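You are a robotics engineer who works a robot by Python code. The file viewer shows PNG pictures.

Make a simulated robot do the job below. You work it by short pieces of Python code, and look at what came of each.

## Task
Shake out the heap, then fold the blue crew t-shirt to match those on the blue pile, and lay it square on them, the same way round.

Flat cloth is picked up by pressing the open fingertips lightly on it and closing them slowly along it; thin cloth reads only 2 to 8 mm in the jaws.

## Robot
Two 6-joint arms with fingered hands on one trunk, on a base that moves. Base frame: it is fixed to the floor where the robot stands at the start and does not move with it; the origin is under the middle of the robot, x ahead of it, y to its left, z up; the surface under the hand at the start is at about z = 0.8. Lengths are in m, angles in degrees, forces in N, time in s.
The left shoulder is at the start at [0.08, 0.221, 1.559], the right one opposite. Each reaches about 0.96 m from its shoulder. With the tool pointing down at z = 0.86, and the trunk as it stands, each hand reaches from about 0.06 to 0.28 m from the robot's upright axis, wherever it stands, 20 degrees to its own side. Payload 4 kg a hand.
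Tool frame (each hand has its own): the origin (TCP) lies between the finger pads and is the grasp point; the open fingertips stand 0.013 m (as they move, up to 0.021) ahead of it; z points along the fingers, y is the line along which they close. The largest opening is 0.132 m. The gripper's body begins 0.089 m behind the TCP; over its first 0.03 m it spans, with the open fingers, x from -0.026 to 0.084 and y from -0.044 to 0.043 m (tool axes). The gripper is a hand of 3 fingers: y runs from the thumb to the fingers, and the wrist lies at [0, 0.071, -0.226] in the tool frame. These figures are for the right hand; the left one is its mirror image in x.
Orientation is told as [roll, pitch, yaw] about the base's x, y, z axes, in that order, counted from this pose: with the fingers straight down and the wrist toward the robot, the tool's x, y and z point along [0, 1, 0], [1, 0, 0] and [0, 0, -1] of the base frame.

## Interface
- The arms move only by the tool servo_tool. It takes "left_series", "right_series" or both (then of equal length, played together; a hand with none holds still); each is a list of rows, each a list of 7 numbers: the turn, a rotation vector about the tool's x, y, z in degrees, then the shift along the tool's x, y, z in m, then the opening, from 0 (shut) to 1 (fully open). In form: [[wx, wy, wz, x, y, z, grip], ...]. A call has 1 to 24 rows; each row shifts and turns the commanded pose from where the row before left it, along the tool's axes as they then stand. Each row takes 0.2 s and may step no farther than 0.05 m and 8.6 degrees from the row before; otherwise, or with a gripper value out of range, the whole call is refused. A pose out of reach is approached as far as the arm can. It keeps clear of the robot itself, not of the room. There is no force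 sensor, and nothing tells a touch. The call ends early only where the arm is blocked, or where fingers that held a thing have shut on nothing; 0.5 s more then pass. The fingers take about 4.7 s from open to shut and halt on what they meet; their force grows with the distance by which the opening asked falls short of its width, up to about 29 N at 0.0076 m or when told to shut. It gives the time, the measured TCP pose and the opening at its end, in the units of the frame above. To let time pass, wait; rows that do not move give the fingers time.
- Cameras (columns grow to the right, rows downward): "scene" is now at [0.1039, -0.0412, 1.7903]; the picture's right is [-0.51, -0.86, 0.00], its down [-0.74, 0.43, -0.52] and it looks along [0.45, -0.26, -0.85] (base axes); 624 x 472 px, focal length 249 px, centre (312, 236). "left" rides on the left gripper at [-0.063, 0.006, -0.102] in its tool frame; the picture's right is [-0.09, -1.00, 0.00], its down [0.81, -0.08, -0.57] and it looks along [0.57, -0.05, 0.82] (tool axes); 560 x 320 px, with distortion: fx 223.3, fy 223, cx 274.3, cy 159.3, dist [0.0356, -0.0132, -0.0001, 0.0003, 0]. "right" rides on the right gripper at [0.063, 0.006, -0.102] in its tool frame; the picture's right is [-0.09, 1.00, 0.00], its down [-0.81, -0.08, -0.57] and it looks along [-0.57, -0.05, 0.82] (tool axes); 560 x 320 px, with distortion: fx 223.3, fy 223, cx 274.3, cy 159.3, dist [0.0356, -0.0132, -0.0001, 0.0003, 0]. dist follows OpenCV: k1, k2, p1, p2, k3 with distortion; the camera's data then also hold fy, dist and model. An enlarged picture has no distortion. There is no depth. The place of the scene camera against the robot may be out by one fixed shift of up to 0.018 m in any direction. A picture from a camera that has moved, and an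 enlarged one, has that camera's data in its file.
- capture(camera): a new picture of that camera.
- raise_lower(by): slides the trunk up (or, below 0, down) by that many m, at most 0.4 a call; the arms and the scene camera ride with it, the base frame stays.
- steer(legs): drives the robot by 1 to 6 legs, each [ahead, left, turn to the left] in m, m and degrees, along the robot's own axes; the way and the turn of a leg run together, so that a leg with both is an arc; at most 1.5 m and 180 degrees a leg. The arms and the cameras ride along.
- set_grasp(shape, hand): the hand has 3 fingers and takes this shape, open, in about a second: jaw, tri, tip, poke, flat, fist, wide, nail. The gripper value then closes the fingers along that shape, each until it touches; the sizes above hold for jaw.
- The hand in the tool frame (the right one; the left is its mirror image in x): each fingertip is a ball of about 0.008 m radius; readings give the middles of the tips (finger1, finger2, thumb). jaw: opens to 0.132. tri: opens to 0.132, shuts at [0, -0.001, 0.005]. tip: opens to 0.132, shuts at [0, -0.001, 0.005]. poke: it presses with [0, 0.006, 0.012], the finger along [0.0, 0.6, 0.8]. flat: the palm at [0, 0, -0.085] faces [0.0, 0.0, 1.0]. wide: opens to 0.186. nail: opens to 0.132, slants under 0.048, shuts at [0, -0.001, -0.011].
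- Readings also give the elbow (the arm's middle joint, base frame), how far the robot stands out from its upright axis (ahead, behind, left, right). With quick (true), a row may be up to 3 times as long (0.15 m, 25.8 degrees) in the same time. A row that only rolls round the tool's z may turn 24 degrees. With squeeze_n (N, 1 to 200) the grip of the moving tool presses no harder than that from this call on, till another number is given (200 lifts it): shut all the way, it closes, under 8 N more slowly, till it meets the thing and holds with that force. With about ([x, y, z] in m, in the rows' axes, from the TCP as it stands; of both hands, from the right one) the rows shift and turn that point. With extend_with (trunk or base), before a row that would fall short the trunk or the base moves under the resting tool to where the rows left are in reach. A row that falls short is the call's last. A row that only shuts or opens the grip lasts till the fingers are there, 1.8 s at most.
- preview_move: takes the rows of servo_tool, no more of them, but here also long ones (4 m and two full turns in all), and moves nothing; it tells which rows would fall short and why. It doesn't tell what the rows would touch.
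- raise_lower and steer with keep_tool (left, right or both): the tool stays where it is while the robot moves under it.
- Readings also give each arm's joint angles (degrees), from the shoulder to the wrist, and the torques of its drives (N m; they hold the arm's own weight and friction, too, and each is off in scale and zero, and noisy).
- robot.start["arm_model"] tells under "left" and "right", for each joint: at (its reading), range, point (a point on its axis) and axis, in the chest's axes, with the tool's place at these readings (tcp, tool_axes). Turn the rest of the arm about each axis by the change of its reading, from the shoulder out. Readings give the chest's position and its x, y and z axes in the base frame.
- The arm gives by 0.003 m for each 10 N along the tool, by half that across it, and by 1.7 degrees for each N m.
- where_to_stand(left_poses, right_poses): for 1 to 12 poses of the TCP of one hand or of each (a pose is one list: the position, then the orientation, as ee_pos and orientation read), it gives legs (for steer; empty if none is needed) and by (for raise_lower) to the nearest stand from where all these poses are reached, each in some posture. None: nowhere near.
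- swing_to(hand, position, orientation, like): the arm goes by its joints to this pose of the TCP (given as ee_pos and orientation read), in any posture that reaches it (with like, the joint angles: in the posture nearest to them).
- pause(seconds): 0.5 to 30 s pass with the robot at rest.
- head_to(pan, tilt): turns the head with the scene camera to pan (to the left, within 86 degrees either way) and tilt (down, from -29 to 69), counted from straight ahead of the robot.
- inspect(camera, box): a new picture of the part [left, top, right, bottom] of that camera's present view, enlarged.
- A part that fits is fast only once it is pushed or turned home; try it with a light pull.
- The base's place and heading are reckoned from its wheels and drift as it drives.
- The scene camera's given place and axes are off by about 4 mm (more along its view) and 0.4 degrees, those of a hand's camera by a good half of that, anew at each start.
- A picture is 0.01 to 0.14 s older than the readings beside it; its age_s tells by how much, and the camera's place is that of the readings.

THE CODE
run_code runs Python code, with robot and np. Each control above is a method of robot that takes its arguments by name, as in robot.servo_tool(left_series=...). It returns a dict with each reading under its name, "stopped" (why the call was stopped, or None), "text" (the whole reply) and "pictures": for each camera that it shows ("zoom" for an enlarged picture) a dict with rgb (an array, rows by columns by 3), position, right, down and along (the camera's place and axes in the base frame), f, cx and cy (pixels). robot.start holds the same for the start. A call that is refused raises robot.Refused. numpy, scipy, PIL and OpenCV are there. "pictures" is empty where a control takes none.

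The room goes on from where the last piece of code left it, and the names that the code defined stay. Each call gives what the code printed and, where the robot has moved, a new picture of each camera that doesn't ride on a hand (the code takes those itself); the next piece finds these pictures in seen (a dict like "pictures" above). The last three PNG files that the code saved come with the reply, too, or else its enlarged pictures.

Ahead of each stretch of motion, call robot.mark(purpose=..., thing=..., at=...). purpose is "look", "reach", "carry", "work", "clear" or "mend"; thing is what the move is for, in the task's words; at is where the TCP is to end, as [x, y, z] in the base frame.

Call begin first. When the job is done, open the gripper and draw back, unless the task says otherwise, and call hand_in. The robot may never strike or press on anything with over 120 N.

Request:
begin()

```text
The code runs in /workdir/runs/start0.
t: 0.0
left_ee_pos: [0.5666, -0.0448, 0.9853]
left_orientation: [0.1, 0.1, 0.0]
left_gripper_width: 0.1319
left_shape: jaw
left_fingertips: [[-0.0117, 0.0736, 0.0048], [0.0115, 0.0738, 0.0046], [0.0002, -0.0749, 0.0044]]
left_joint angles: [-25.6, 43.0, 0.0, 36.9, 17.9, -115.8, 28.2]
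left_joint torques: [0.49, 21.91, 1.48, 6.48, -0.08, -0.61, -0.03]
left_elbow: [0.336, 0.098, 1.31]
right_ee_pos: [0.6004, -0.2218, 0.9427]
right_orientation: [0.0, 0.0, 0.0]
right_gripper_width: 0.1319
right_shape: jaw
right_fingertips: [[0.0123, 0.0741, 0.0046], [-0.012, 0.0745, 0.0052], [-0.0002, -0.0749, 0.0041]]
right_joint angles: [0.0, 38.7, 0.0, 37.3, 0.0, -115.9, 0.0]
right_joint torques: [-0.38, 18.57, -0.08, 6.1, 0.1, -0.61, -0.04]
right_elbow: [0.344, -0.221, 1.29]
trunk travel left (down, up): [-0.811, 0.029]
robot x, y, heading: [0.001, -0.0016, 0.0]
stands out: [0.73, 0.29, 0.32, 0.29]
chest position: [0.0055, -0.0012, 1.5586]
chest axes: [[1.0, 0.0, -0.0035], [0.0, 1.0, 0.0008], [0.0035, -0.0008, 1.0]]
head pan, tilt: [-30.5, 58.5]
at 0 s; pictures: scene
```

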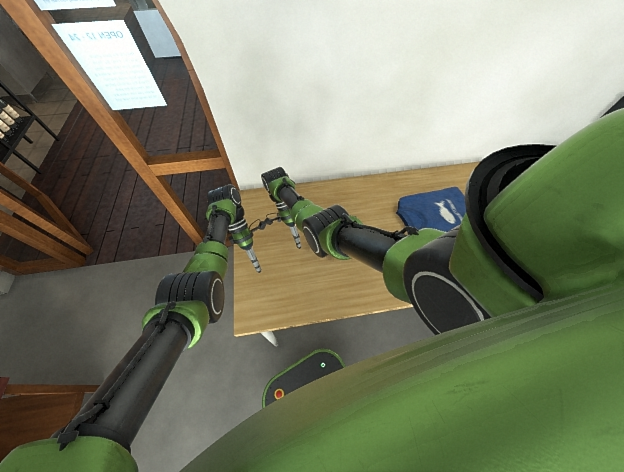

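```python
import numpy as np, cv2
from PIL import Image
print(robot.start.keys())
print(robot.start['arm_model'])
def save(p,name,scale=1):
    im=Image.fromarray(np.asarray(p['rgb']).astype(np.uint8))
    if scale!=1: im=im.resize((int(im.width*scale),int(im.height*scale)),Image.LANCZOS)
    im.save(name)
l=robot.capture(camera='left'); r=robot.capture(camera='right')
print(l['pictures'].keys(), {k:v for k,v in l['pictures']['left'].items() if k!='rgb'})
save(l['pictures']['left'],'l.png',2); save(r['pictures']['right'],'r.png',2)
z=robot.inspect(camera='scene',box=[200,130,520,370])
save(z['pictures']['zoom'],'z.png')
print({k:v for k,v in z['pictures']['zoom'].items() if k!='rgb'}, z['pictures']['zoom']['rgb'].shape)
```

```text
dict_keys(['stopped', 'text', 't', 'left_ee_pos', 'left_orientation', 'left_gripper_width', 'left_shape', 'left_fingertips', 'left_joint angles', 'left_joint torques', 'left_elbow', 'right_ee_pos', 'right_orientation', 'right_gripper_width', 'right_shape', 'right_fingertips', 'right_joint angles', 'right_joint torques', 'right_elbow', 'trunk travel left (down, up)', 'robot x, y, heading', 'stands out', 'chest position', 'chest axes', 'head pan, tilt', 'pictures', 'arm_model'])
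{'left': {'at': [-25.58, 43.0, 0.0, 36.92, 17.93, -115.83, 28.22], 'range': [[-107.0, 107.0], [-66.0, 124.0], [0.0, 0.0], [2.0, 147.0], [-164.0, 164.0], [-115.0, 115.0], [-172.0, 172.0]], 'point': [[0.0742, 0.2221, 0.1038], [0.0745, 0.222, 0.0002], [0.144, 0.1888, -0.0818], [0.3311, 0.0994, -0.2471], [0.4225, 0.0557, -0.3033], [0.6292, -0.0431, -0.3432], [0.5845, -0.0432, -0.397]], 'axis': [[-0.0035, 0.0008, 1.0], [-0.4317, -0.902, -0.0008], [0.0, 0.0, 0.0], [-0.4317, -0.902, -0.0008], [-0.8887, 0.4252, 0.1715], [-0.3632, -0.8812, 0.3025], [0.639, 0.0006, 0.7692]], 'slides': [False, False, False, False, False, False, False], 'tcp': [0.5596, -0.0433, -0.5691], 'tool_axes': [[-0.0005, 1.0, -0.0004], [1.0, 0.0005, 0.0049], [0.0049, -0.0004, -1.0]]}, 'right': {'at': [0.03, 38.75, 0.0, 37.33, 0.0, -115.9, 0.0], 'range': [[-107.0, 107.0], [-66.0, 124.0], [0.0, 0.0], [2.0, 147.0], [-164.0, 164.0], [-115.0, 115.0], [-172.0, 172.0]], 'point': [[0.0742, -0.2196, 0.1042], [0.0745, -0.2196, 0.0006], [0.1452, -0.2197, -0.0869], [0.3398, -0.22, -0.2672], [0.4371, -0.2201, -0.33], [0.663, -0.2202, -0.3852], [0.6183, -0.2202, -0.4391]], 'axis': [[0.0035, -0.0008, -1.0], [-0.0004, -1.0, 0.0008], [0.0, 0.0, 0.0], [-0.0004, -1.0, 0.0008], [0.9714, -0.0006, -0.2373], [-0.0005, -1.0, 0.0007], [-0.6378, -0.0002, -0.7702]], 'slides': [False, False, False, False, False, False, False], 'tcp': [0.5938, -0.2203, -0.6113], 'tool_axes': [[0.0005, 1.0, -0.0007], [1.0, -0.0005, 0.0065], [0.0065, -0.0007, -1.0]]}}
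dict_keys(['left']) {'position': array([ 0.5725, -0.1084,  1.0865]), 'right': array([-0.9957, -0.092 ,  0.0018]), 'down': array([-0.0742,  0.8134,  0.577 ]), 'along': array([-0.0545,  0.5744, -0.8167]), 'f': 223.3, 'cx': 274.3, 'cy': 159.3, 'fy': 223.0, 'dist': array([ 0.0356, -0.0132, -0.0001,  0.0003,  0.    ]), 'model': 'radial', 'age_s': 0.033}
{'position': array([ 0.1039, -0.0412,  1.7903]), 'right': array([-0.5072, -0.8618,  0.0011]), 'down': array([-0.7368,  0.4329, -0.5194]), 'along': array([ 0.4471, -0.2643, -0.8545]), 'f': 485.3, 'cx': 218.4, 'cy': 208.7, 'age_s': 0.037} (472, 624, 3)
at 0 s; pictures: l.png, r.png, z.png
```

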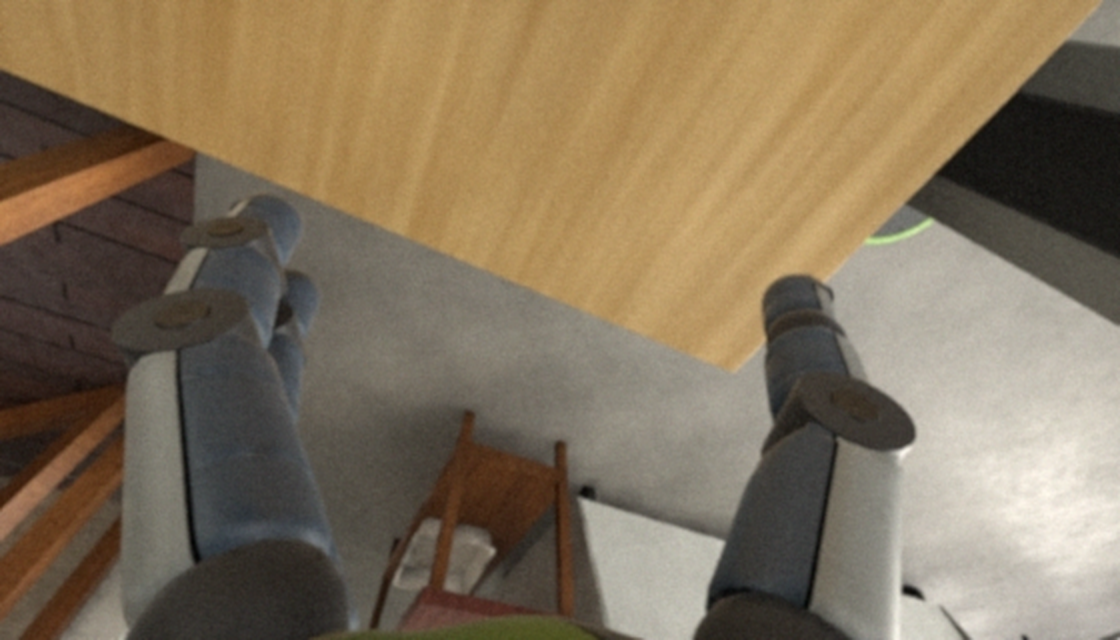

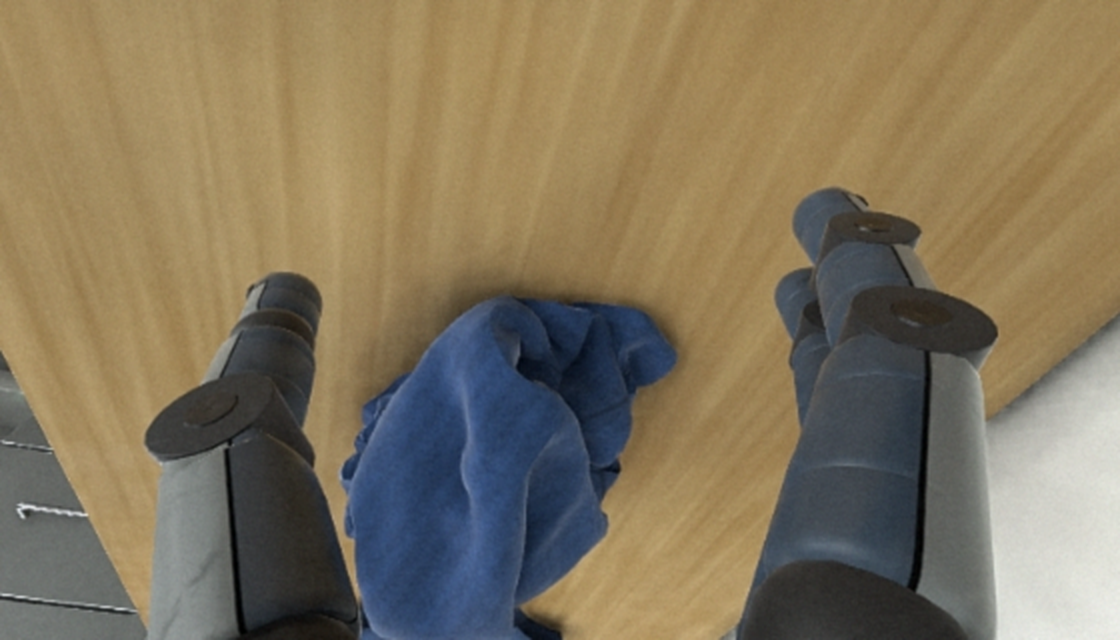

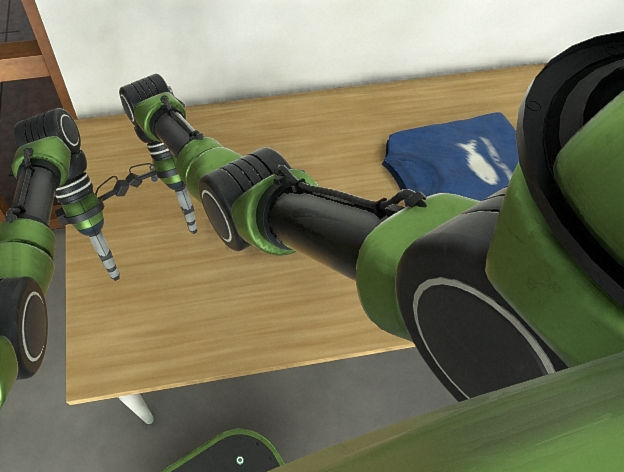

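```python
def ray(p,u,v):
    x=(u-p['cx'])/p['f']; y=(v-p['cy'])/p.get('fy',p['f'])
    if 'dist' in p:
        pts=cv2.undistortPoints(np.array([[[u,v]]],float),np.array([[p['f'],0,p['cx']],[0,p.get('fy',p['f']),p['cy']],[0,0,1]]),np.array(p['dist']))
        x,y=pts[0,0]
    return np.array(p['along'])+x*np.array(p['right'])+y*np.array(p['down'])
def px2w(p,u,v,z=0.8):
    d=ray(p,u,v); o=np.array(p['position']); return o+d*(z-o[2])/d[2]
def w2px(p,P):
    P=np.asarray(P,float); q=P-np.array(p['position'])
    zc=q@np.array(p['along']); x=q@np.array(p['right'])/zc; y=q@np.array(p['down'])/zc
    if 'dist' in p:
        k1,k2,p1,p2,k3=p['dist']; r2=x*x+y*y; s=1+k1*r2+k2*r2*r2+k3*r2**3
        x,y=x*s+2*p1*x*y+p2*(r2+2*x*x), y*s+p1*(r2+2*y*y)+2*p2*x*y
        bad=(r2>2.6)
    else: bad=np.zeros_like(zc,bool)
    u=p['cx']+p['f']*x; v=p['cy']+p.get('fy',p['f'])*y
    u=np.where((zc<=0)|bad,-1e4,u)
    return u,v
s0=robot.start['pictures']['scene']
for name,(u,v) in dict(nearleft=(234,335),farleft=(238,190),faredge=(475,162),nearedge=(410,306),pileA=(398,198),pileB=(458,187),pileC=(400,215)).items():
    print(name,px2w(s0,u,v).round(3))
R=r['pictures']['right'];L=l['pictures']['left']
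for u,v in [(250,150),(335,178),(175,240),(250,310),(300,260),(0,175),(65,300),(495,208),(560,160)]:
    print((u,v),px2w(R,u,v).round(3))
for u,v in [(367,186),(0,35),(100,75),(555,0)]:
    print('L',(u,v),px2w(L,u,v).round(3))
```

```text
nearleft [0.396 0.125 0.8  ]
farleft [ 1.062 -0.156  0.8  ]
faredge [ 0.577 -1.397  0.8  ]
nearedge [ 0.144 -0.518  0.8  ]
pileA [ 0.595 -0.844  0.8  ]
pileB [ 0.492 -1.168  0.8  ]
pileC [ 0.507 -0.781  0.8  ]
(250, 150) [ 0.561 -0.312  0.8  ]
(335, 178) [ 0.674 -0.37   0.8  ]
(175, 240) [ 0.4   -0.487  0.8  ]
(250, 310) [ 0.488 -0.778  0.8  ]
(300, 260) [ 0.618 -0.571  0.8  ]
(0, 175) [ 0.214 -0.32   0.8  ]
(65, 300) [ 0.074 -0.678  0.8  ]
(495, 208) [ 0.92  -0.452  0.8  ]
(560, 160) [ 0.963 -0.366  0.8  ]
L (367, 186) [0.391 0.134 0.8  ]
L (0, 35) [ 0.872 -0.047  0.8  ]
L (100, 75) [ 0.777 -0.013  0.8  ]
L (555, 0) [ 0.283 -0.134  0.8  ]
at 0 s; pictures: none, as the robot has not moved
```

```python
z=robot.inspect(camera='scene',box=[220,290,420,440]); Z=z['pictures']['zoom']; save(Z,'z.png')
print('leg foot',px2w(s0,275,345,0.0).round(3))
for zz in (0.15,0.25,0.35):
    print(zz,[px2w(s0,u,v,zz).round(2)[:2] for u,v in [(263,400),(270,383),(320,350),(335,352),(343,365)]])
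z=robot.inspect(camera='scene',box=[380,160,500,250]); Z2=z['pictures']['zoom']; save(Z2,'z2.png')
z=robot.inspect(camera='right',box=[0,100,300,320]); save(z['pictures']['zoom'],'z3.png')
```

```text
leg foot [0.435 0.047 0.   ]
0.15 [array([0.19, 0.22]), array([0.24, 0.15]), array([ 0.24, -0.18]), array([ 0.19, -0.25]), array([ 0.11, -0.26])]
0.25 [array([0.18, 0.2 ]), array([0.23, 0.14]), array([ 0.24, -0.17]), array([ 0.18, -0.24]), array([ 0.11, -0.24])]
0.35 [array([0.18, 0.19]), array([0.22, 0.13]), array([ 0.23, -0.16]), array([ 0.18, -0.23]), array([ 0.11, -0.23])]
at 0 s; pictures: z.png, z2.png, z3.png
```

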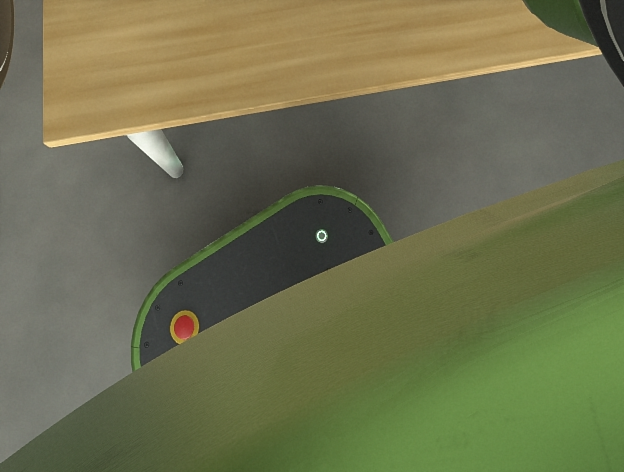

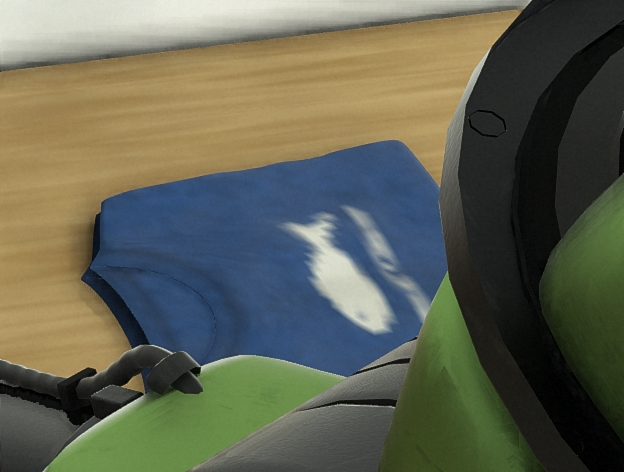

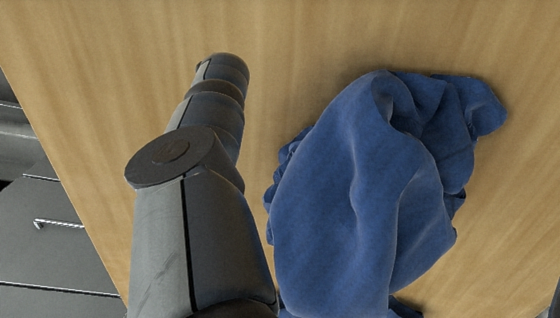

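```python
from scipy.spatial.transform import Rotation as Rot
from scipy.optimize import least_squares
AM=robot.start['arm_model']
R0=np.array([[0,1,0],[1,0,0],[0,0,-1]],float).T
def ori2R(o): return Rot.from_euler('xyz',o,degrees=True).as_matrix()@R0
def R2ori(R): return Rot.from_matrix(R@R0.T).as_euler('xyz',degrees=True)
def rodr(a,t):
    K=np.array([[0,-a[2],a[1]],[a[2],0,-a[0]],[-a[1],a[0],0]]); return np.eye(3)+np.sin(t)*K+(1-np.cos(t))*K@K
def fk(h,q,pts=False):
    m=AM[h]; Rr=np.eye(3); t=np.zeros(3); P=[]
    for i in range(7):
        p=np.array(m['point'][i]); P.append(Rr@p+t)
        a=np.array(m['axis'][i],float)
        if np.linalg.norm(a)<.5: continue
        a/=np.linalg.norm(a)
        Ri=rodr(a,np.radians(q[i]-m['at'][i])); ti=p-Ri@p
        t=Rr@ti+t; Rr=Rr@Ri
    pos=Rr@np.array(m['tcp'])+t; Rt=Rr@np.array(m['tool_axes']).T
    return (pos,Rt,P) if pts else (pos,Rt)
IDX=[0,1,3,4,5,6]
def ik(h,pos,Rt,q0):
    # pos,Rt in chest frame
    rg=np.array(AM[h]['range'])[IDX]
    def f(x):
        q=np.zeros(7); q[IDX]=x; p,Rr=fk(h,q)
        return np.r_[(p-pos)*100, Rot.from_matrix(Rr@Rt.T).as_rotvec()*20]
    x0=np.clip(np.array(q0,float)[IDX],rg[:,0]+.01,rg[:,1]-.01)
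    s=least_squares(f,x0,bounds=(rg[:,0],rg[:,1]),max_nfev=60)
    q=np.zeros(7); q[IDX]=s.x
    return q,np.linalg.norm(s.fun)
for chz in (1.5586,1.40):
  print('chest',chz)
  for yaw in (0,45,90,135,-45,-90,-135):
    out=[]
    for x in np.arange(0.25,0.95,0.05):
        best=9
        for q0 in ([0,50,0,50,0,-90,0],[0,50,0,50,40,-70,70],[0,50,0,50,-40,-70,-70]):
            q,e=ik('right',np.array([x,-0.22,0.81-chz]),ori2R([0,0,yaw]),q0)
            best=min(best,e)
            if e<0.1: break
        if best<0.1: out.append(round(x,2))
    print(yaw,out[:1],out[-1:])
```

```text
chest 1.5586
0 [np.float64(0.25)] [np.float64(0.5)]
45 [np.float64(0.25)] [np.float64(0.5)]
90 [np.float64(0.25)] [np.float64(0.55)]
135 [np.float64(0.25)] [np.float64(0.6)]
-45 [np.float64(0.25)] [np.float64(0.5)]
-90 [np.float64(0.25)] [np.float64(0.55)]
-135 [np.float64(0.25)] [np.float64(0.6)]
chest 1.4
0 [] []
45 [np.float64(0.6)] [np.float64(0.6)]
90 [np.float64(0.25)] [np.float64(0.65)]
135 [np.float64(0.25)] [np.float64(0.7)]
-45 [np.float64(0.6)] [np.float64(0.6)]
-90 [np.float64(0.25)] [np.float64(0.65)]
-135 [np.float64(0.25)] [np.float64(0.7)]
at 0 s; pictures: none, as the robot has not moved
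```

```python
from scipy.spatial.transform import Slerp
TH=np.radians(-22.0)
def Rz(a): return np.array([[np.cos(a),-np.sin(a),0],[np.sin(a),np.cos(a),0],[0,0,1]])
def T2B(p): return Rz(TH)@np.asarray(p,float)
def B2T(p): return np.asarray(p,float)@Rz(TH)
ST=dict(robot.start)
CMD={}
def sync(h,grip=None):
    CMD[h]=[np.array(ST[h+'_ee_pos'],float),ori2R(ST[h+'_orientation']),CMD[h][2] if (grip is None and h in CMD) else (1.0 if grip is None else grip)]
sync('left');sync('right')
def upd(res):
    for k,v in res.items():
        if k!='pictures': ST[k]=v
    return res
def show():
    for h in ('left','right'):
        Rr=Rz(-TH)@ori2R(ST[h+'_orientation'])
        print(h,'T',B2T(ST[h+'_ee_pos']).round(4),R2ori(Rr).round(1),'w',ST[h+'_gripper_width'],'err',((np.array(ST[h+'_ee_pos'])-CMD[h][0])*1000).round(1),'q',ST[h+'_joint angles'])
    print('t',ST['t'],'stopped',ST['stopped'],'base',ST['robot x, y, heading'],'chest',ST['chest position'])
def chestpose():
    return np.array(ST['chest position']),np.array(ST['chest axes']).T
def poses2rows(h,poses):
    p,Rr,g=CMD[h]; rows=[]
    for (p2,R2,g2) in poses:
        w=Rot.from_matrix(Rr.T@R2).as_rotvec(degrees=True); d=Rr.T@(p2-p)
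        rows.append([float(x) for x in (*w,*d,min(1,max(0,g2)))]); p,Rr=p2,R2
    return rows
def ikpath(h,poses,verbose=True,dz=0,dxy=(0,0)):
    c,Cx=chestpose(); c=c+np.array([dxy[0],dxy[1],dz]); q=np.array(ST[h+'_joint angles'],float); out=[]; worst=0; jump=0
    for (p,Rr,g) in poses:
        q2,e=ik(h,Cx.T@(p-c),Cx.T@Rr,q); jump=max(jump,np.abs(q2-q).max()); q=q2; out.append((q,e)); worst=max(worst,e)
    if verbose: print(h,'worst',round(worst,2),'maxjump',round(jump,1),'end q',q.round(0))
    return out
def P(pos,ori,g):
    # table-frame pose -> base
    Rr=ori2R(ori) if np.ndim(ori)==1 else np.asarray(ori)
    return (T2B(pos),Rz(TH)@Rr,g)
def seg(a,b,n,ease=True):
    sl=Slerp([0,1],Rot.from_matrix([a[1],b[1]])); out=[]
    for i in range(1,n+1):
        s=i/n
        if ease: s=0.5*s+0.5*(0.5-0.5*np.cos(np.pi*s))
        out.append((a[0]+(b[0]-a[0])*s,sl(s).as_matrix(),a[2]+(b[2]-a[2])*s))
    return out
def nsteps(a,b,v=0.04,w=6.5):
    return max(1,int(np.ceil(max(np.linalg.norm(b[0]-a[0])/v,np.degrees(Rot.from_matrix(a[1].T@b[1]).magnitude())/w))))
def play(L=None,Rr=None,**kw):
    n=len(L if L is not None else Rr); res=None
    k=int(np.ceil(n/24)); sz=int(np.ceil(n/k))
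    for i in range(0,n,sz):
        a={}
        if L is not None: a['left_series']=poses2rows('left',L[i:i+sz])
        if Rr is not None: a['right_series']=poses2rows('right',Rr[i:i+sz])
        res=upd(robot.servo_tool(**a,**kw))
        if L is not None: CMD['left']=list(L[i:i+sz][-1])
        if Rr is not None: CMD['right']=list(Rr[i:i+sz][-1])
        if res['stopped']:
            print('STOPPED',res['stopped']); print(res['text'][:600])
            for h,s in (('left',L),('right',Rr)):
                if s is not None: sync(h)
            break
    return res
def prev(L=None,Rr=None):
    a={}
    if L is not None: a['left_series']=poses2rows('left',L[:24])
    if Rr is not None: a['right_series']=poses2rows('right',Rr[:24])
    print(robot.preview_move(**a)['text'][:700])
gl=(np.array([0.42,0.42,1.05]),ori2R([0,0,70]),0.6); gr=(np.array([0.42,-0.42,1.05]),ori2R([0,0,-70]),0.6)
n=max(nsteps(CMD['left'],gl),nsteps(CMD['right'],gr))
Lp=seg(CMD['left'],gl,n); Rp=seg(CMD['right'],gr,n)
o=ikpath('left',Lp); print([round(e,2) for q,e in o]); o=ikpath('right',Rp); print([round(e,2) for q,e in o])
prev(Lp,Rp)
```

```text
left worst 12.5 maxjump 15.7 end q [  35.   57.    0.    2.   23. -115.   36.]
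[np.float64(1.06), np.float64(2.64), np.float64(4.44), np.float64(6.25), np.float64(7.7), np.float64(9.17), np.float64(10.41), np.float64(11.37), np.float64(12.03), np.float64(12.39), np.float64(12.5), np.float64(12.45), np.float64(12.32)]
right worst 12.33 maxjump 11.7 end q [  35.   57.    0.    2.   23. -115.   36.]
[np.float64(0.68), np.float64(1.76), np.float64(2.98), np.float64(4.25), np.float64(5.49), np.float64(6.5), np.float64(7.66), np.float64(8.74), np.float64(9.73), np.float64(10.61), np.float64(11.34), np.float64(11.91), np.float64(12.33)]
left hand would fall short: row 1, 2, 3, 4, 5, 6, 7, 8, 9 (row 1: joint 5 at its end (1 is at the shoulder); short by 0.022 m and 3.0 degrees; no clear posture reaches the last pose from here; it does with the base -0.212 m ahead and 0.212 to the left; with extend_with the robot looks for a place from which the rows are in reach)
right hand would fall short: row 1, 2, 3, 4, 5, 6, 7, 8, 9, 10, 12 (row 1: joint 5 at its end (1 is at the shoulder); short by 0.012 m and 3.0 degrees; no clear posture reaches the last pose from here; it does with the base -0.212 m ahead and -0.212 to the left; with extend_with the robot looks for a place from which the rows are in reach)
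left fingertips at the las
at 0 s; pictures: scene
```

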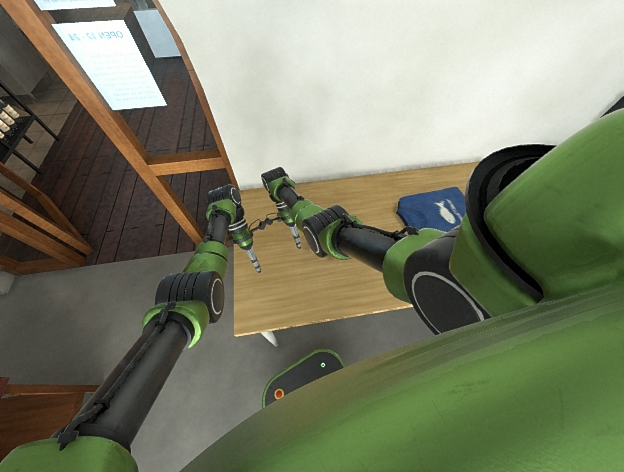

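```python
MIR=np.diag([1.,-1,1]); MX=np.diag([-1.,1,1])
_m=AM['right']; _S=np.array(_m['point'][1]); _E=np.array(_m['point'][3]); _W=np.array(_m['point'][5]); _Rt=np.array(_m['tool_axes']).T
_Wt=_Rt.T@(_W-np.array(_m['tcp']))
L1=np.linalg.norm(_E-_S); L2=np.linalg.norm(_W-_E)
o1=np.degrees(np.arctan2((_E-_S)[0],-(_E-_S)[2]))-_m['at'][1]
o2=np.degrees(np.arctan2((_W-_E)[0],-(_W-_E)[2]))-_m['at'][1]-_m['at'][3]
def Ry_(a): return np.array([[np.cos(a),0,np.sin(a)],[0,1,0],[-np.sin(a),0,np.cos(a)]])
def _Rf(q1,q2,q4): return Rz(-np.radians(q1))@Ry_(-np.radians(q2+q4))   # forearm along -z
def _Rw(q5,q6,q7): return Rz(-np.radians(q5))@Ry_(-np.radians(q6))@Rz(-np.radians(q7))
_a=_m['at']; _Rend=(_Rf(_a[0],_a[1],_a[3])@_Rw(_a[4],_a[5],_a[6])).T@_Rt
RG=np.array(_m['range'])
def aik(h,pos,Rt):
    if h=='left': pos=MIR@pos-np.array([0,-0.0024,0]); Rt=MIR@Rt@MX
    W=pos+Rt@_Wt-_S; r=np.hypot(W[0],W[1]); q1=-np.degrees(np.arctan2(W[1],W[0])); d=np.hypot(r,W[2])
    c=(d*d-L1*L1-L2*L2)/(2*L1*L2)
    if abs(c)>1: return [],d
    e=np.arccos(c); a1=np.arctan2(r,-W[2])-np.arctan2(L2*np.sin(e),L1+L2*np.cos(e))
    q2=np.degrees(a1)-o1; q4=np.degrees(a1+e)-o2-q2
    M=_Rf(q1,q2,q4).T@Rt@_Rend.T
    a,b,cc=Rot.from_matrix(M).as_euler('ZYZ',degrees=True)
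    wrap=lambda x:(x+180)%360-180
    sols=[np.array([q1,q2,0,q4,wrap(-a),-b,wrap(-cc)]),np.array([q1,q2,0,q4,wrap(-a+180),b,wrap(-cc+180)])]
    return sols,d
def margin(q): return min(np.minimum(q-RG[:,0],RG[:,1]-q)[IDX])
# test
for h in('left','right'):
    print(h,[s.round(1) for s in aik(h,np.array(AM[h]['tcp']),np.array(AM[h]['tool_axes']).T)[0]],AM[h]['at'])
qq=np.array([20,30,0,60,40,-50,70.]); print(aik('right',*fk('right',qq))[0][0].round(1),aik('left',*fk('left',qq))[0][0].round(1))
def oriT(yaw,tilt=0,az=0):
    # fingers tilted by 'tilt' toward azimuth az (0=ahead)
    return Rz(np.radians(az))@Ry_(-np.radians(tilt))@Rz(np.radians(yaw-az))@R0
def reach(h,y,z,chz,Rr,xs=np.arange(0.15,1.1,0.025)):
    ok=[]
    for x in xs:
        s,d=aik(h,np.array([x-0.005,y,z-chz]),Rr)
        ok.append(bool(s) and margin(s[0])>2 and s[0][3]>8)
    return ''.join('#' if o else '.' for o in ok)
print(' '*22+''.join('%-4d'%int(round(x*100)) for x in np.arange(0.15,1.1,0.1)))
for chz in (1.56,1.4,1.25):
  for z in (0.81,1.0):
    for yaw,tilt in ((0,0),(0,30),(-90,0),(-90,20),(-90,40),(-135,0),(-160,0),(135,0),(90,0)):
        print('%.2f %.2f %5d %4d  '%(chz,z,yaw,tilt),reach('right',-0.2,z,chz,oriT(yaw,tilt)))
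```

```text
left [array([ -25.5,   43. ,    0. ,   36.9,   18. , -115.7,   28.1]), array([ -25.5,   43. ,    0. ,   36.9, -162. ,  115.7, -151.9])] [-25.58, 43.0, 0.0, 36.92, 17.93, -115.83, 28.22]
right [array([ 1.000e-01,  3.870e+01,  0.000e+00,  3.730e+01, -0.000e+00,
       -1.159e+02, -0.000e+00]), array([1.000e-01, 3.870e+01, 0.000e+00, 3.730e+01, 1.800e+02, 1.159e+02,
       1.800e+02])] [0.03, 38.75, 0.0, 37.33, 0.0, -115.9, 0.0]
[ 20.   30.    0.   60.   40.4 -49.9  69.7] [ 19.9  30.    0.   60.   40.4 -49.8  69.7]
                      15  25  35  45  55  65  75  85  95  105 
1.56 0.81     0    0   ###############.......................
1.56 0.81     0   30   ####################..................
1.56 0.81   -90    0   #################.....................
1.56 0.81   -90   20   ####################..................
1.56 0.81   -90   40   ...##################.................
1.56 0.81  -135    0   ###################...................
1.56 0.81  -160    0   ####################..................
1.56 0.81   135    0   ###################...................
1.56 0.81    90    0   #################.....................
1.56 1.00     0    0   ......................................
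1.56 1.00     0   30   ##########......#########.............
1.56 1.00   -90    0   #######################...............
1.56 1.00   -90   20   ..########################............
1.56 1.00   -90   40   ....########################..........
1.56 1.00  -135    0   #########################.............
1.56 1.00  -160    0   ##########################............
1.56 1.00   135    0   #########################.............
1.56 1.00    90    0   ......#################...............
1.40 0.81     0    0   ...................#..................
1.40 0.81     0   30   #########################.............
1.40 0.81   -90    0   ######################................
1.40 0.81   -90   20   .########################.............
1.40 0.81   -90   40   ....#######################...........
1.40 0.81  -135    0   #########################.............
1.40 0.81  -160    0   #########################.............
1.40 0.81   135    0   ########################..............
1.40 0.81    90    0   ..####################................
1.40 1.00     0    0   ......................................
1.40 1.00     0   30   ..........................##..........
1.40 1.00   -90    0   ....................######............
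1.40 1.00   -90   20   .........####################.........
1.40 1.00   -90   40   ..........#####################.......
1.40 1.00  -135    0   .........###################..........
1.40 1.00  -160    0   ..........##################..........
1.40 1.00   135    0   ........####################..........
1.40 1.00    90    0   .....................####.............
1.25 0.81     0    0   ......................................
1.25 0.81     0   30   .........................##...........
1.25 0.81   -90    0   ..................#######.............
1.25 0.81   -90   20   ........####################..........
1.25 0.81   -90   40   .......#######################........
1.25 0.81  -135    0   .......####################...........
1.25 0.81  -160    0   ........####################..........
1.25 0.81   135    0   .......####################...........
1.25 0.81    90    0   ...................######.............
1.25 1.00     0    0   ......................................
1.25 1.00     0   30   ............................#.........
1.25 1.00   -90    0   ........................##............
1.25 1.00   -90   20   ......................#######.........
1.25 1.00   -90   40   ..............##################......
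1.25 1.00  -135    0   ..................##########..........
1.25 1.00  -160    0   .................############.........
1.25 1.00   135    0   ...................#########..........
1.25 1.00    90    0   .........................#............
at 0 s; pictures: none, as the robot has not moved
```

```python
def solve(h,pose,qref=None,dz=0):
    c,Cx=chestpose(); c=c+np.array([0,0,dz])
    s,d=aik(h,Cx.T@(pose[0]-c),Cx.T@pose[1])
    if not s: return None
    qref=np.array(ST[h+'_joint angles'],float) if qref is None else qref
    return min(s,key=lambda q:np.abs(q-qref).sum())
def ikpath(h,poses,verbose=True,dz=0):
    q=np.array(ST[h+'_joint angles'],float); out=[]; mm=[]; jump=0
    for ps in poses:
        q2=solve(h,ps,q,dz)
        if q2 is None: mm.append(-99); out.append(None); continue
        jump=max(jump,np.abs(q2-q).max()); q=q2; out.append(q); mm.append(int(round(margin(q))))
    if verbose: print(h,'margins',mm,'maxjump',round(jump,1),'end q',q.round(0))
    return out
def jseg(h,a,b,n,qa=None):
    c,Cx=chestpose(); qa=solve(h,a,qa); qb=solve(h,b,qa); out=[]
    pa,Ra=fk(h,qa); pb,Rb=fk(h,qb)
    ea=a[0]-(c+Cx@pa); eb=b[0]-(c+Cx@pb)
    for i in range(1,n+1):
        s=i/n; s=0.5*s+0.5*(0.5-0.5*np.cos(np.pi*s))
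        p,Rr=fk(h,qa+(qb-qa)*s)
        out.append((c+Cx@p+ea*(1-s)+eb*s,Rot.from_matrix(Cx@Rr).as_matrix(),a[2]+(b[2]-a[2])*s))
    out[-1]=b
    return out
def stepmax(h,poses):
    rows=np.array(poses2rows(h,poses)); return np.linalg.norm(rows[:,:3],axis=1).max().round(1),np.linalg.norm(rows[:,3:6],axis=1).max().round(3)
gl=(np.array([0.42,0.44,1.04]),oriT(115,15),0.6); gr=(np.array([0.42,-0.44,1.04]),oriT(-115,15),0.6)
n=21
Lp=jseg('left',CMD['left'],gl,n); Rp=jseg('right',CMD['right'],gr,n)
ikpath('left',Lp); ikpath('right',Rp); print(stepmax('left',Lp),stepmax('right',Rp))
print(np.array([p[0] for p in Lp])[::2].round(2).tolist()); print(np.array([p[0] for p in Rp])[::2].round(2).tolist())
prev(Lp,Rp)
```

```text
left margins [1, 1, 1, 2, 2, 2, 3, 3, 3, 4, 4, 4, 5, 5, 5, 6, 6, 6, 6, 6, 6] maxjump 4.5 end q [  48.    0.    0.  107.   51. -109.   78.]
right margins [1, 1, 1, 2, 2, 2, 2, 3, 3, 3, 4, 4, 5, 5, 5, 5, 6, 6, 6, 6, 6] maxjump 4.8 end q [  48.    1.    0.  107.   51. -109.   78.]
(np.float64(7.2), np.float64(0.036)) (np.float64(7.3), np.float64(0.021))
[[0.57, -0.03, 0.98], [0.59, 0.01, 0.98], [0.6, 0.07, 0.97], [0.61, 0.13, 0.97], [0.6, 0.2, 0.97], [0.58, 0.27, 0.98], [0.55, 0.33, 0.99], [0.51, 0.38, 1.0], [0.48, 0.41, 1.02], [0.44, 0.43, 1.03], [0.42, 0.44, 1.04]]
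[[0.6, -0.23, 0.94], [0.6, -0.26, 0.94], [0.6, -0.29, 0.94], [0.59, -0.32, 0.94], [0.57, -0.36, 0.95], [0.55, -0.39, 0.96], [0.52, -0.41, 0.97], [0.49, -0.43, 0.99], [0.46, -0.44, 1.01], [0.44, -0.44, 1.03], [0.42, -0.44, 1.04]]
every row is in reach
left fingertips at the last pose, as now bent (base frame): [[0.399, 0.513, 1.03], [0.378, 0.503, 1.025], [0.449, 0.373, 1.045]]
right fingertips at the last pose, as now bent (base frame): [[0.4, -0.511, 1.031], [0.379, -0.501, 1.026], [0.45, -0.371, 1.046]]
at 0 s; pictures: scene
```

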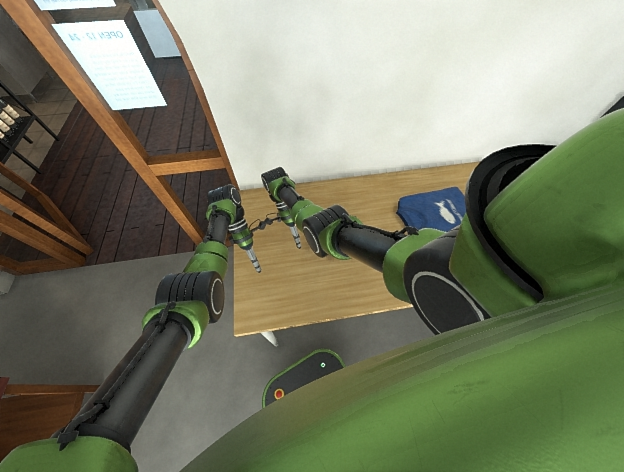

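```python
def jseg(h,a,b,n,qa=None,bump=None):
    c,Cx=chestpose(); qa=solve(h,a,qa); qb=solve(h,b,qa); out=[]
    pa,Ra=fk(h,qa); pb,Rb=fk(h,qb)
    ea=a[0]-(c+Cx@pa); eb=b[0]-(c+Cx@pb)
    for i in range(1,n+1):
        s=i/n; s=0.5*s+0.5*(0.5-0.5*np.cos(np.pi*s))
        q=qa+(qb-qa)*s
        if bump is not None: q=q+np.array(bump)*np.sin(np.pi*s)
        p,Rr=fk(h,q)
        out.append((c+Cx@p+ea*(1-s)+eb*s,Rot.from_matrix(Cx@Rr).as_matrix(),a[2]+(b[2]-a[2])*s))
    out[-1]=b
    return out
Lp=jseg('left',CMD['left'],gl,n,bump=[0,2,0,0,0,6,0]); Rp=jseg('right',CMD['right'],gr,n,bump=[0,3,0,0,0,8,0])
print(stepmax('left',Lp),stepmax('right',Rp)); print([round(p[0][2],2) for p in Rp])
robot.mark(purpose='look',thing='the heap and the blue pile',at=[0.42,-0.44,1.04])
play(Lp,Rp); show()
def leg_to(xy,head):
    x,y,hd=ST['robot x, y, heading']; d=np.array([xy[0]-x,xy[1]-y,0]); dth=np.radians(head-hd)
    v=Rz(-np.radians(hd)-dth/2)@d
    if abs(dth)>1e-3: v=v*(dth/2)/np.sin(dth/2)
    return [float(v[0]),float(v[1]),float(np.degrees(dth))]
tgt=T2B([0.03,-0.28,0]); lg=leg_to(tgt,-22.0); print(tgt,lg)
robot.mark(purpose='reach',thing='the heap',at=[float(x) for x in T2B([0.45,-0.72,1.04])])
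upd(robot.steer(legs=[lg])); sync('left'); sync('right'); show()
upd(robot.head_to(pan=0,tilt=58)); print(ST['stands out'])
```

```text
(np.float64(7.4), np.float64(0.039)) (np.float64(7.8), np.float64(0.024))
[np.float64(0.94), np.float64(0.94), np.float64(0.95), np.float64(0.95), np.float64(0.95), np.float64(0.96), np.float64(0.96), np.float64(0.97), np.float64(0.98), np.float64(0.98), np.float64(0.99), np.float64(0.99), np.float64(1.0), np.float64(1.01), np.float64(1.01), np.float64(1.02), np.float64(1.02), np.float64(1.03), np.float64(1.03), np.float64(1.04), np.float64(1.04)]
left T [0.2224 0.5657 1.0405] [-13.6   6.3 136.3] w 0.0794 err [-1.9  1.2  0.5] q [48.8, 0.4, 0.0, 107.2, 50.7, -109.3, 78.2]
right T [ 0.5516 -0.2508  1.0412] [ 13.6   6.3 -92.3] w 0.0796 err [-2.5  0.8  1.2] q [48.7, 0.1, 0.0, 107.6, 50.8, -109.3, 78.4]
t 5.7 stopped None base [0.001, -0.0016, 0.0] chest [0.0022, -0.0001, 1.5586]
[-0.07707433 -0.27084968  0.        ] [-0.025420498355780505, -0.2809226500676609, -22.0]
left T [0.4411 0.1667 1.0401] [-13.6   6.3 115. ] w 0.0794 err [0. 0. 0.] q [48.8, 0.4, 0.0, 107.2, 50.7, -109.2, 78.2]
right T [ 0.4515 -0.7138  1.0416] [  13.7    6.3 -113.6] w 0.0796 err [0. 0. 0.] q [48.7, 0.2, 0.0, 107.6, 50.8, -109.3, 78.4]
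t 8.6 stopped None base [-0.08, -0.2732, -21.3] chest [-0.0761, -0.2703, 1.5586]
[0.47, 0.29, 0.57, 0.57]
at 10 s; pictures: scene
```

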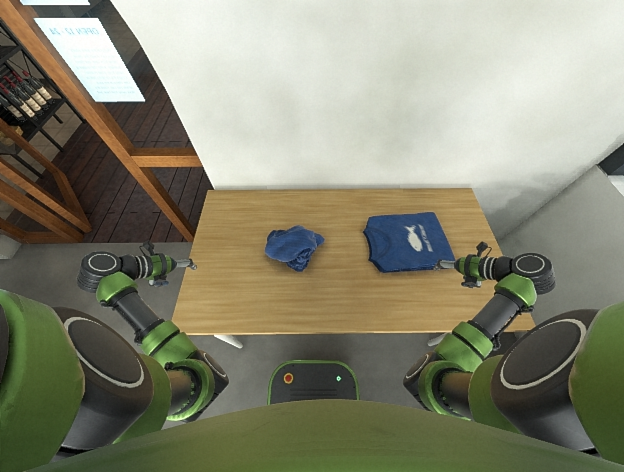

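```python
S=seen['scene']; print({k:v for k,v in S.items() if k!='rgb'})
def zoom(box,cam='scene',name=None,scale=1.5):
    Z=robot.inspect(camera=cam,box=[int(b) for b in box])['pictures']['zoom']
    if name: save(Z,name,scale)
    return Z
for nm,(u,v) in dict(nl=(171,320),nl2=(186,333),fl=(207,189),fr=(472,188),nr=(535,330),n2=(440,331)).items(): print(nm,B2T(px2w(S,u,v)).round(3))
Zp=zoom([352,198,464,282],name='pile.png',scale=2)
Zh=zoom([243,208,347,286],name='heap.png',scale=2)
Zt=zoom([160,130,550,425],name='table.png',scale=2)
```

```text
{'position': array([ 0.0252, -0.311 ,  1.7911]), 'right': array([-0.3629, -0.9318,  0.    ]), 'down': array([-0.7918,  0.3083, -0.5273]), 'along': array([ 0.4913, -0.1913, -0.8497]), 'f': 248.9, 'cx': 312.0, 'cy': 236.0, 'age_s': 0.04}
nl [0.365 0.27  0.8  ]
nl2 [0.318 0.199 0.8  ]
fl [1.041 0.29  0.8  ]
fr [ 1.066 -1.119  0.8  ]
nr [ 0.345 -1.123  0.8  ]
n2 [ 0.337 -0.761  0.8  ]
at 10 s; pictures: pile.png, heap.png, table.png
```

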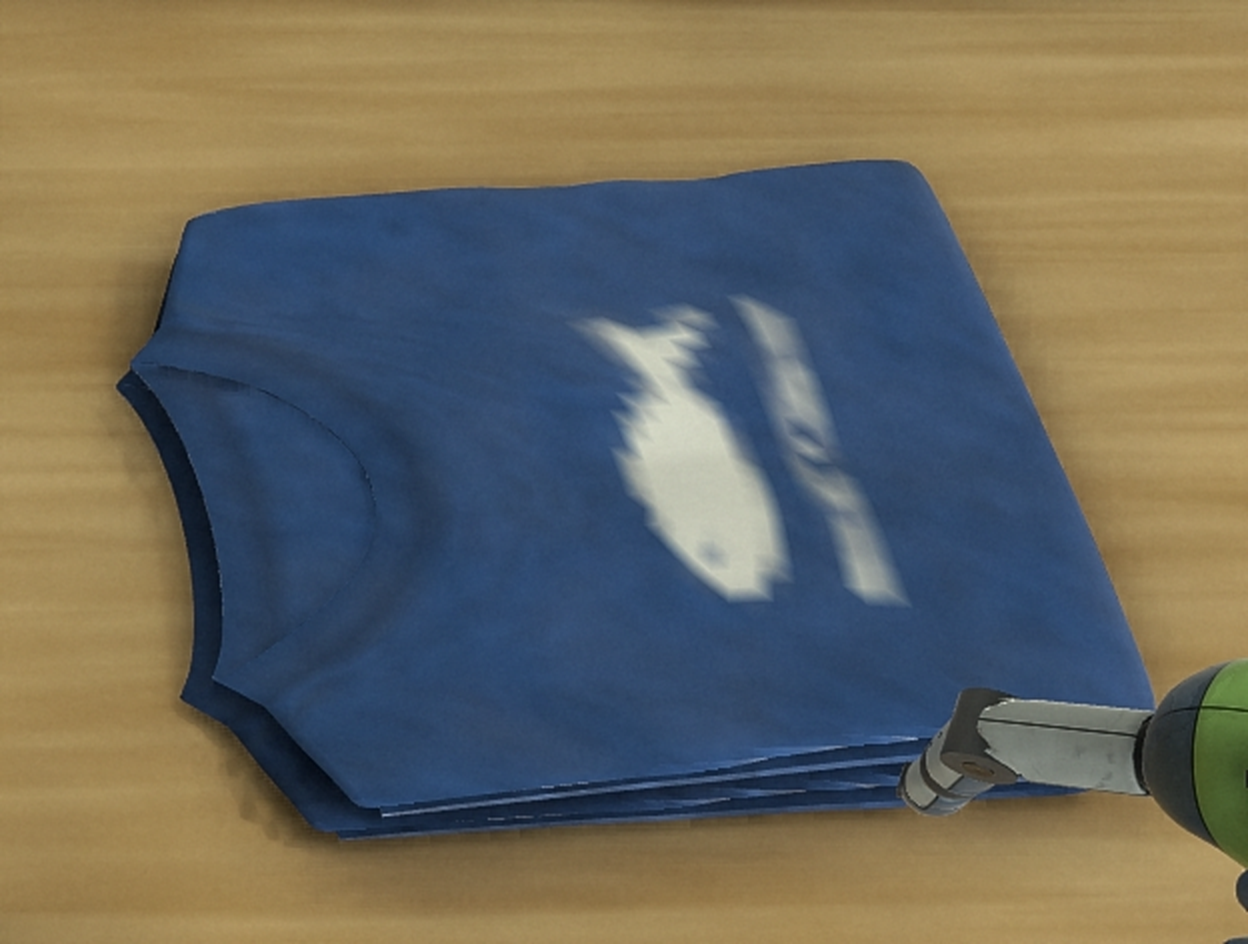

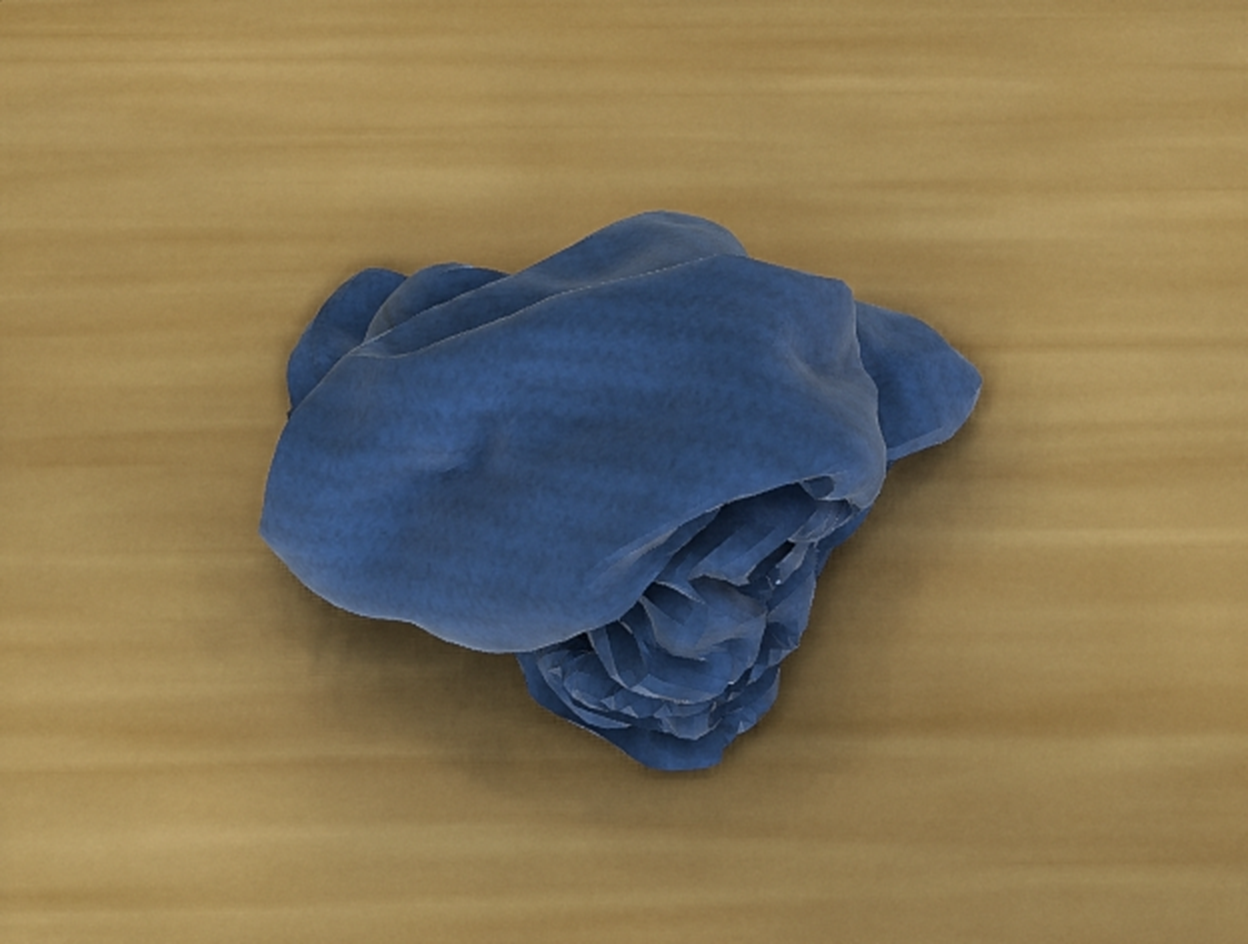

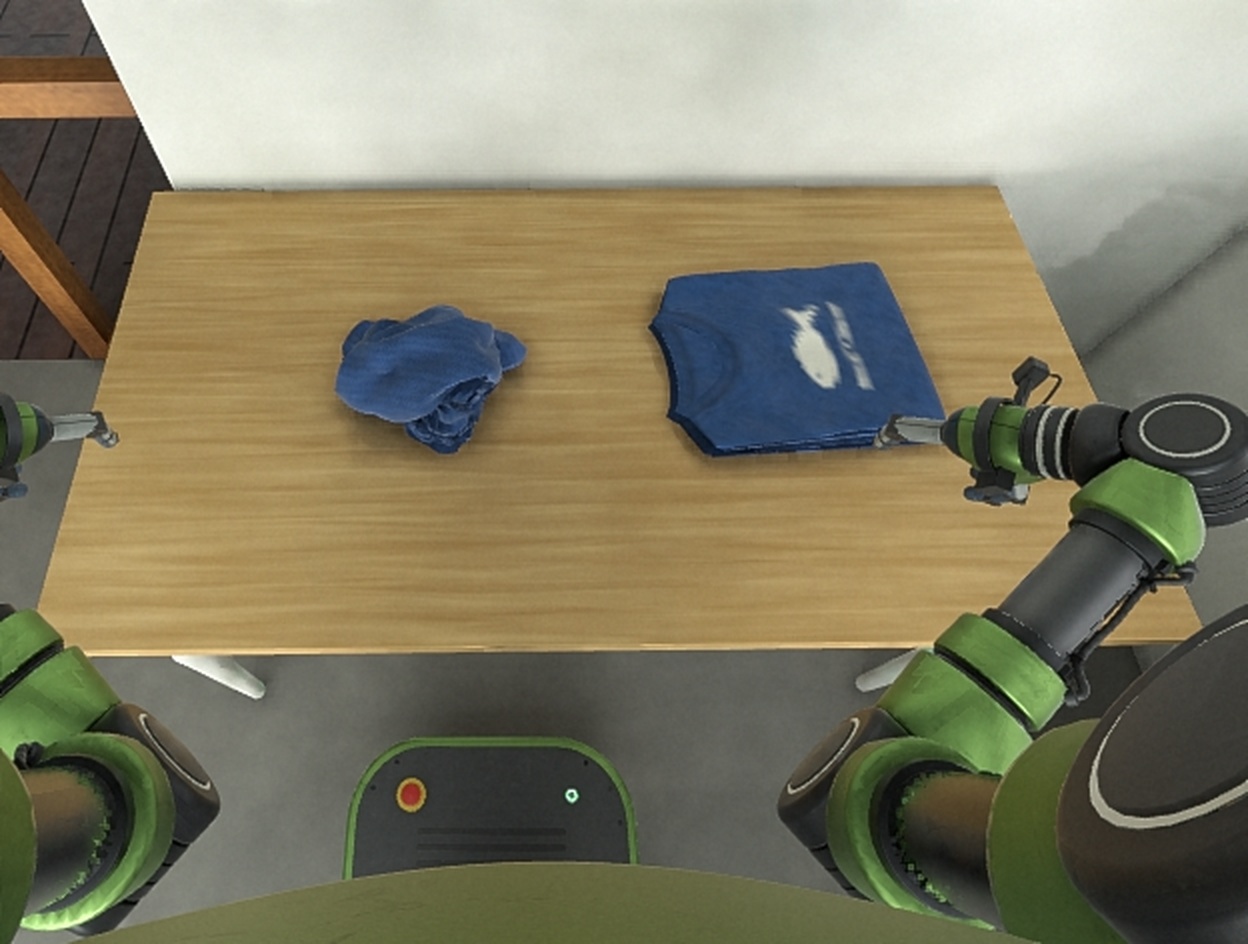

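```python
TH=np.radians(-21.0)
def ortho(p,U=(0.25,1.1),V=(0.35,-1.15),z=0.8,res=0.00125,name=None,grid=0.05,pts=None):
    us=np.arange(U[1],U[0],-res); vs=np.arange(V[0],V[1],-res)
    UU,VV=np.meshgrid(us,vs,indexing='ij')
    Pw=np.stack([UU,VV,np.full_like(UU,z)],-1)@Rz(TH).T
    u,v=w2px(p,Pw)
    im=cv2.remap(np.asarray(p['rgb']).astype(np.uint8),(u-0.5).astype(np.float32),(v-0.5).astype(np.float32),cv2.INTER_CUBIC)
    raw=im.copy()
    if grid:
        ov=im.copy()
        for a in np.arange(np.ceil(U[0]/grid)*grid,U[1],grid):
            y=int(round((U[1]-a)/res)); cv2.line(ov,(0,y),(im.shape[1],y),(255,255,255),1)
        for a in np.arange(np.ceil(V[1]/grid)*grid,V[0],grid):
            x=int(round((V[0]-a)/res)); cv2.line(ov,(x,0),(x,im.shape[0]),(255,255,255),1)
        im=cv2.addWeighted(ov,0.22,im,0.78,0)
        for a in np.arange(np.ceil(U[0]/grid)*grid,U[1],grid):
            y=int(round((U[1]-a)/res)); cv2.putText(im,'%.2f'%a,(2,y+4),cv2.FONT_HERSHEY_SIMPLEX,0.42,(255,255,0),1,cv2.LINE_AA)
        for a in np.arange(np.ceil(V[1]/grid)*grid,V[0],grid):
            x=int(round((V[0]-a)/res)); cv2.putText(im,'%.2f'%a,(x-18,12),cv2.FONT_HERSHEY_SIMPLEX,0.38,(255,255,0),1,cv2.LINE_AA)
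    if pts is not None:
        for q in pts: cv2.circle(im,(int((V[0]-q[1])/res),int((U[1]-q[0])/res)),4,(255,0,0),-1)
    if name: Image.fromarray(im).save(name)
    return raw
ortho(Zp,(0.5,0.95),(-0.42,-0.92),z=0.83,res=0.0005,name='pile_o.png')
zoom([368,250,440,282],name='edge.png',scale=2)
Rc=robot.capture(camera='right')['pictures']['right']; save(Rc,'r.png',2)
for nm,(u,v) in dict(nl=(171,320),nl2=(186,333),fl=(207,189),fr=(472,188),nr=(535,330),n2=(440,331)).items(): print(nm,B2T(px2w(S,u,v)).round(3))
show()
```

```text
nl [0.37  0.264 0.8  ]
nl2 [0.321 0.193 0.8  ]
fl [1.046 0.272 0.8  ]
fr [ 1.047 -1.137  0.8  ]
nr [ 0.326 -1.129  0.8  ]
n2 [ 0.324 -0.767  0.8  ]
left T [0.4439 0.1583 1.0405] [-13.6   6.3 114. ] w 0.0794 err [-0.3 -0.6  0.4] q [48.8, 0.4, 0.0, 107.2, 50.7, -109.3, 78.2]
right T [ 0.4387 -0.7224  1.0413] [  13.6    6.3 -114.6] w 0.0796 err [-0.5 -0.6 -0.3] q [48.7, 0.2, 0.0, 107.6, 50.8, -109.3, 78.4]
t 9.9 stopped None base [-0.08, -0.2732, -21.3] chest [-0.0766, -0.2713, 1.5586]
at 10 s; pictures: pile_o.png, edge.png, r.png
```

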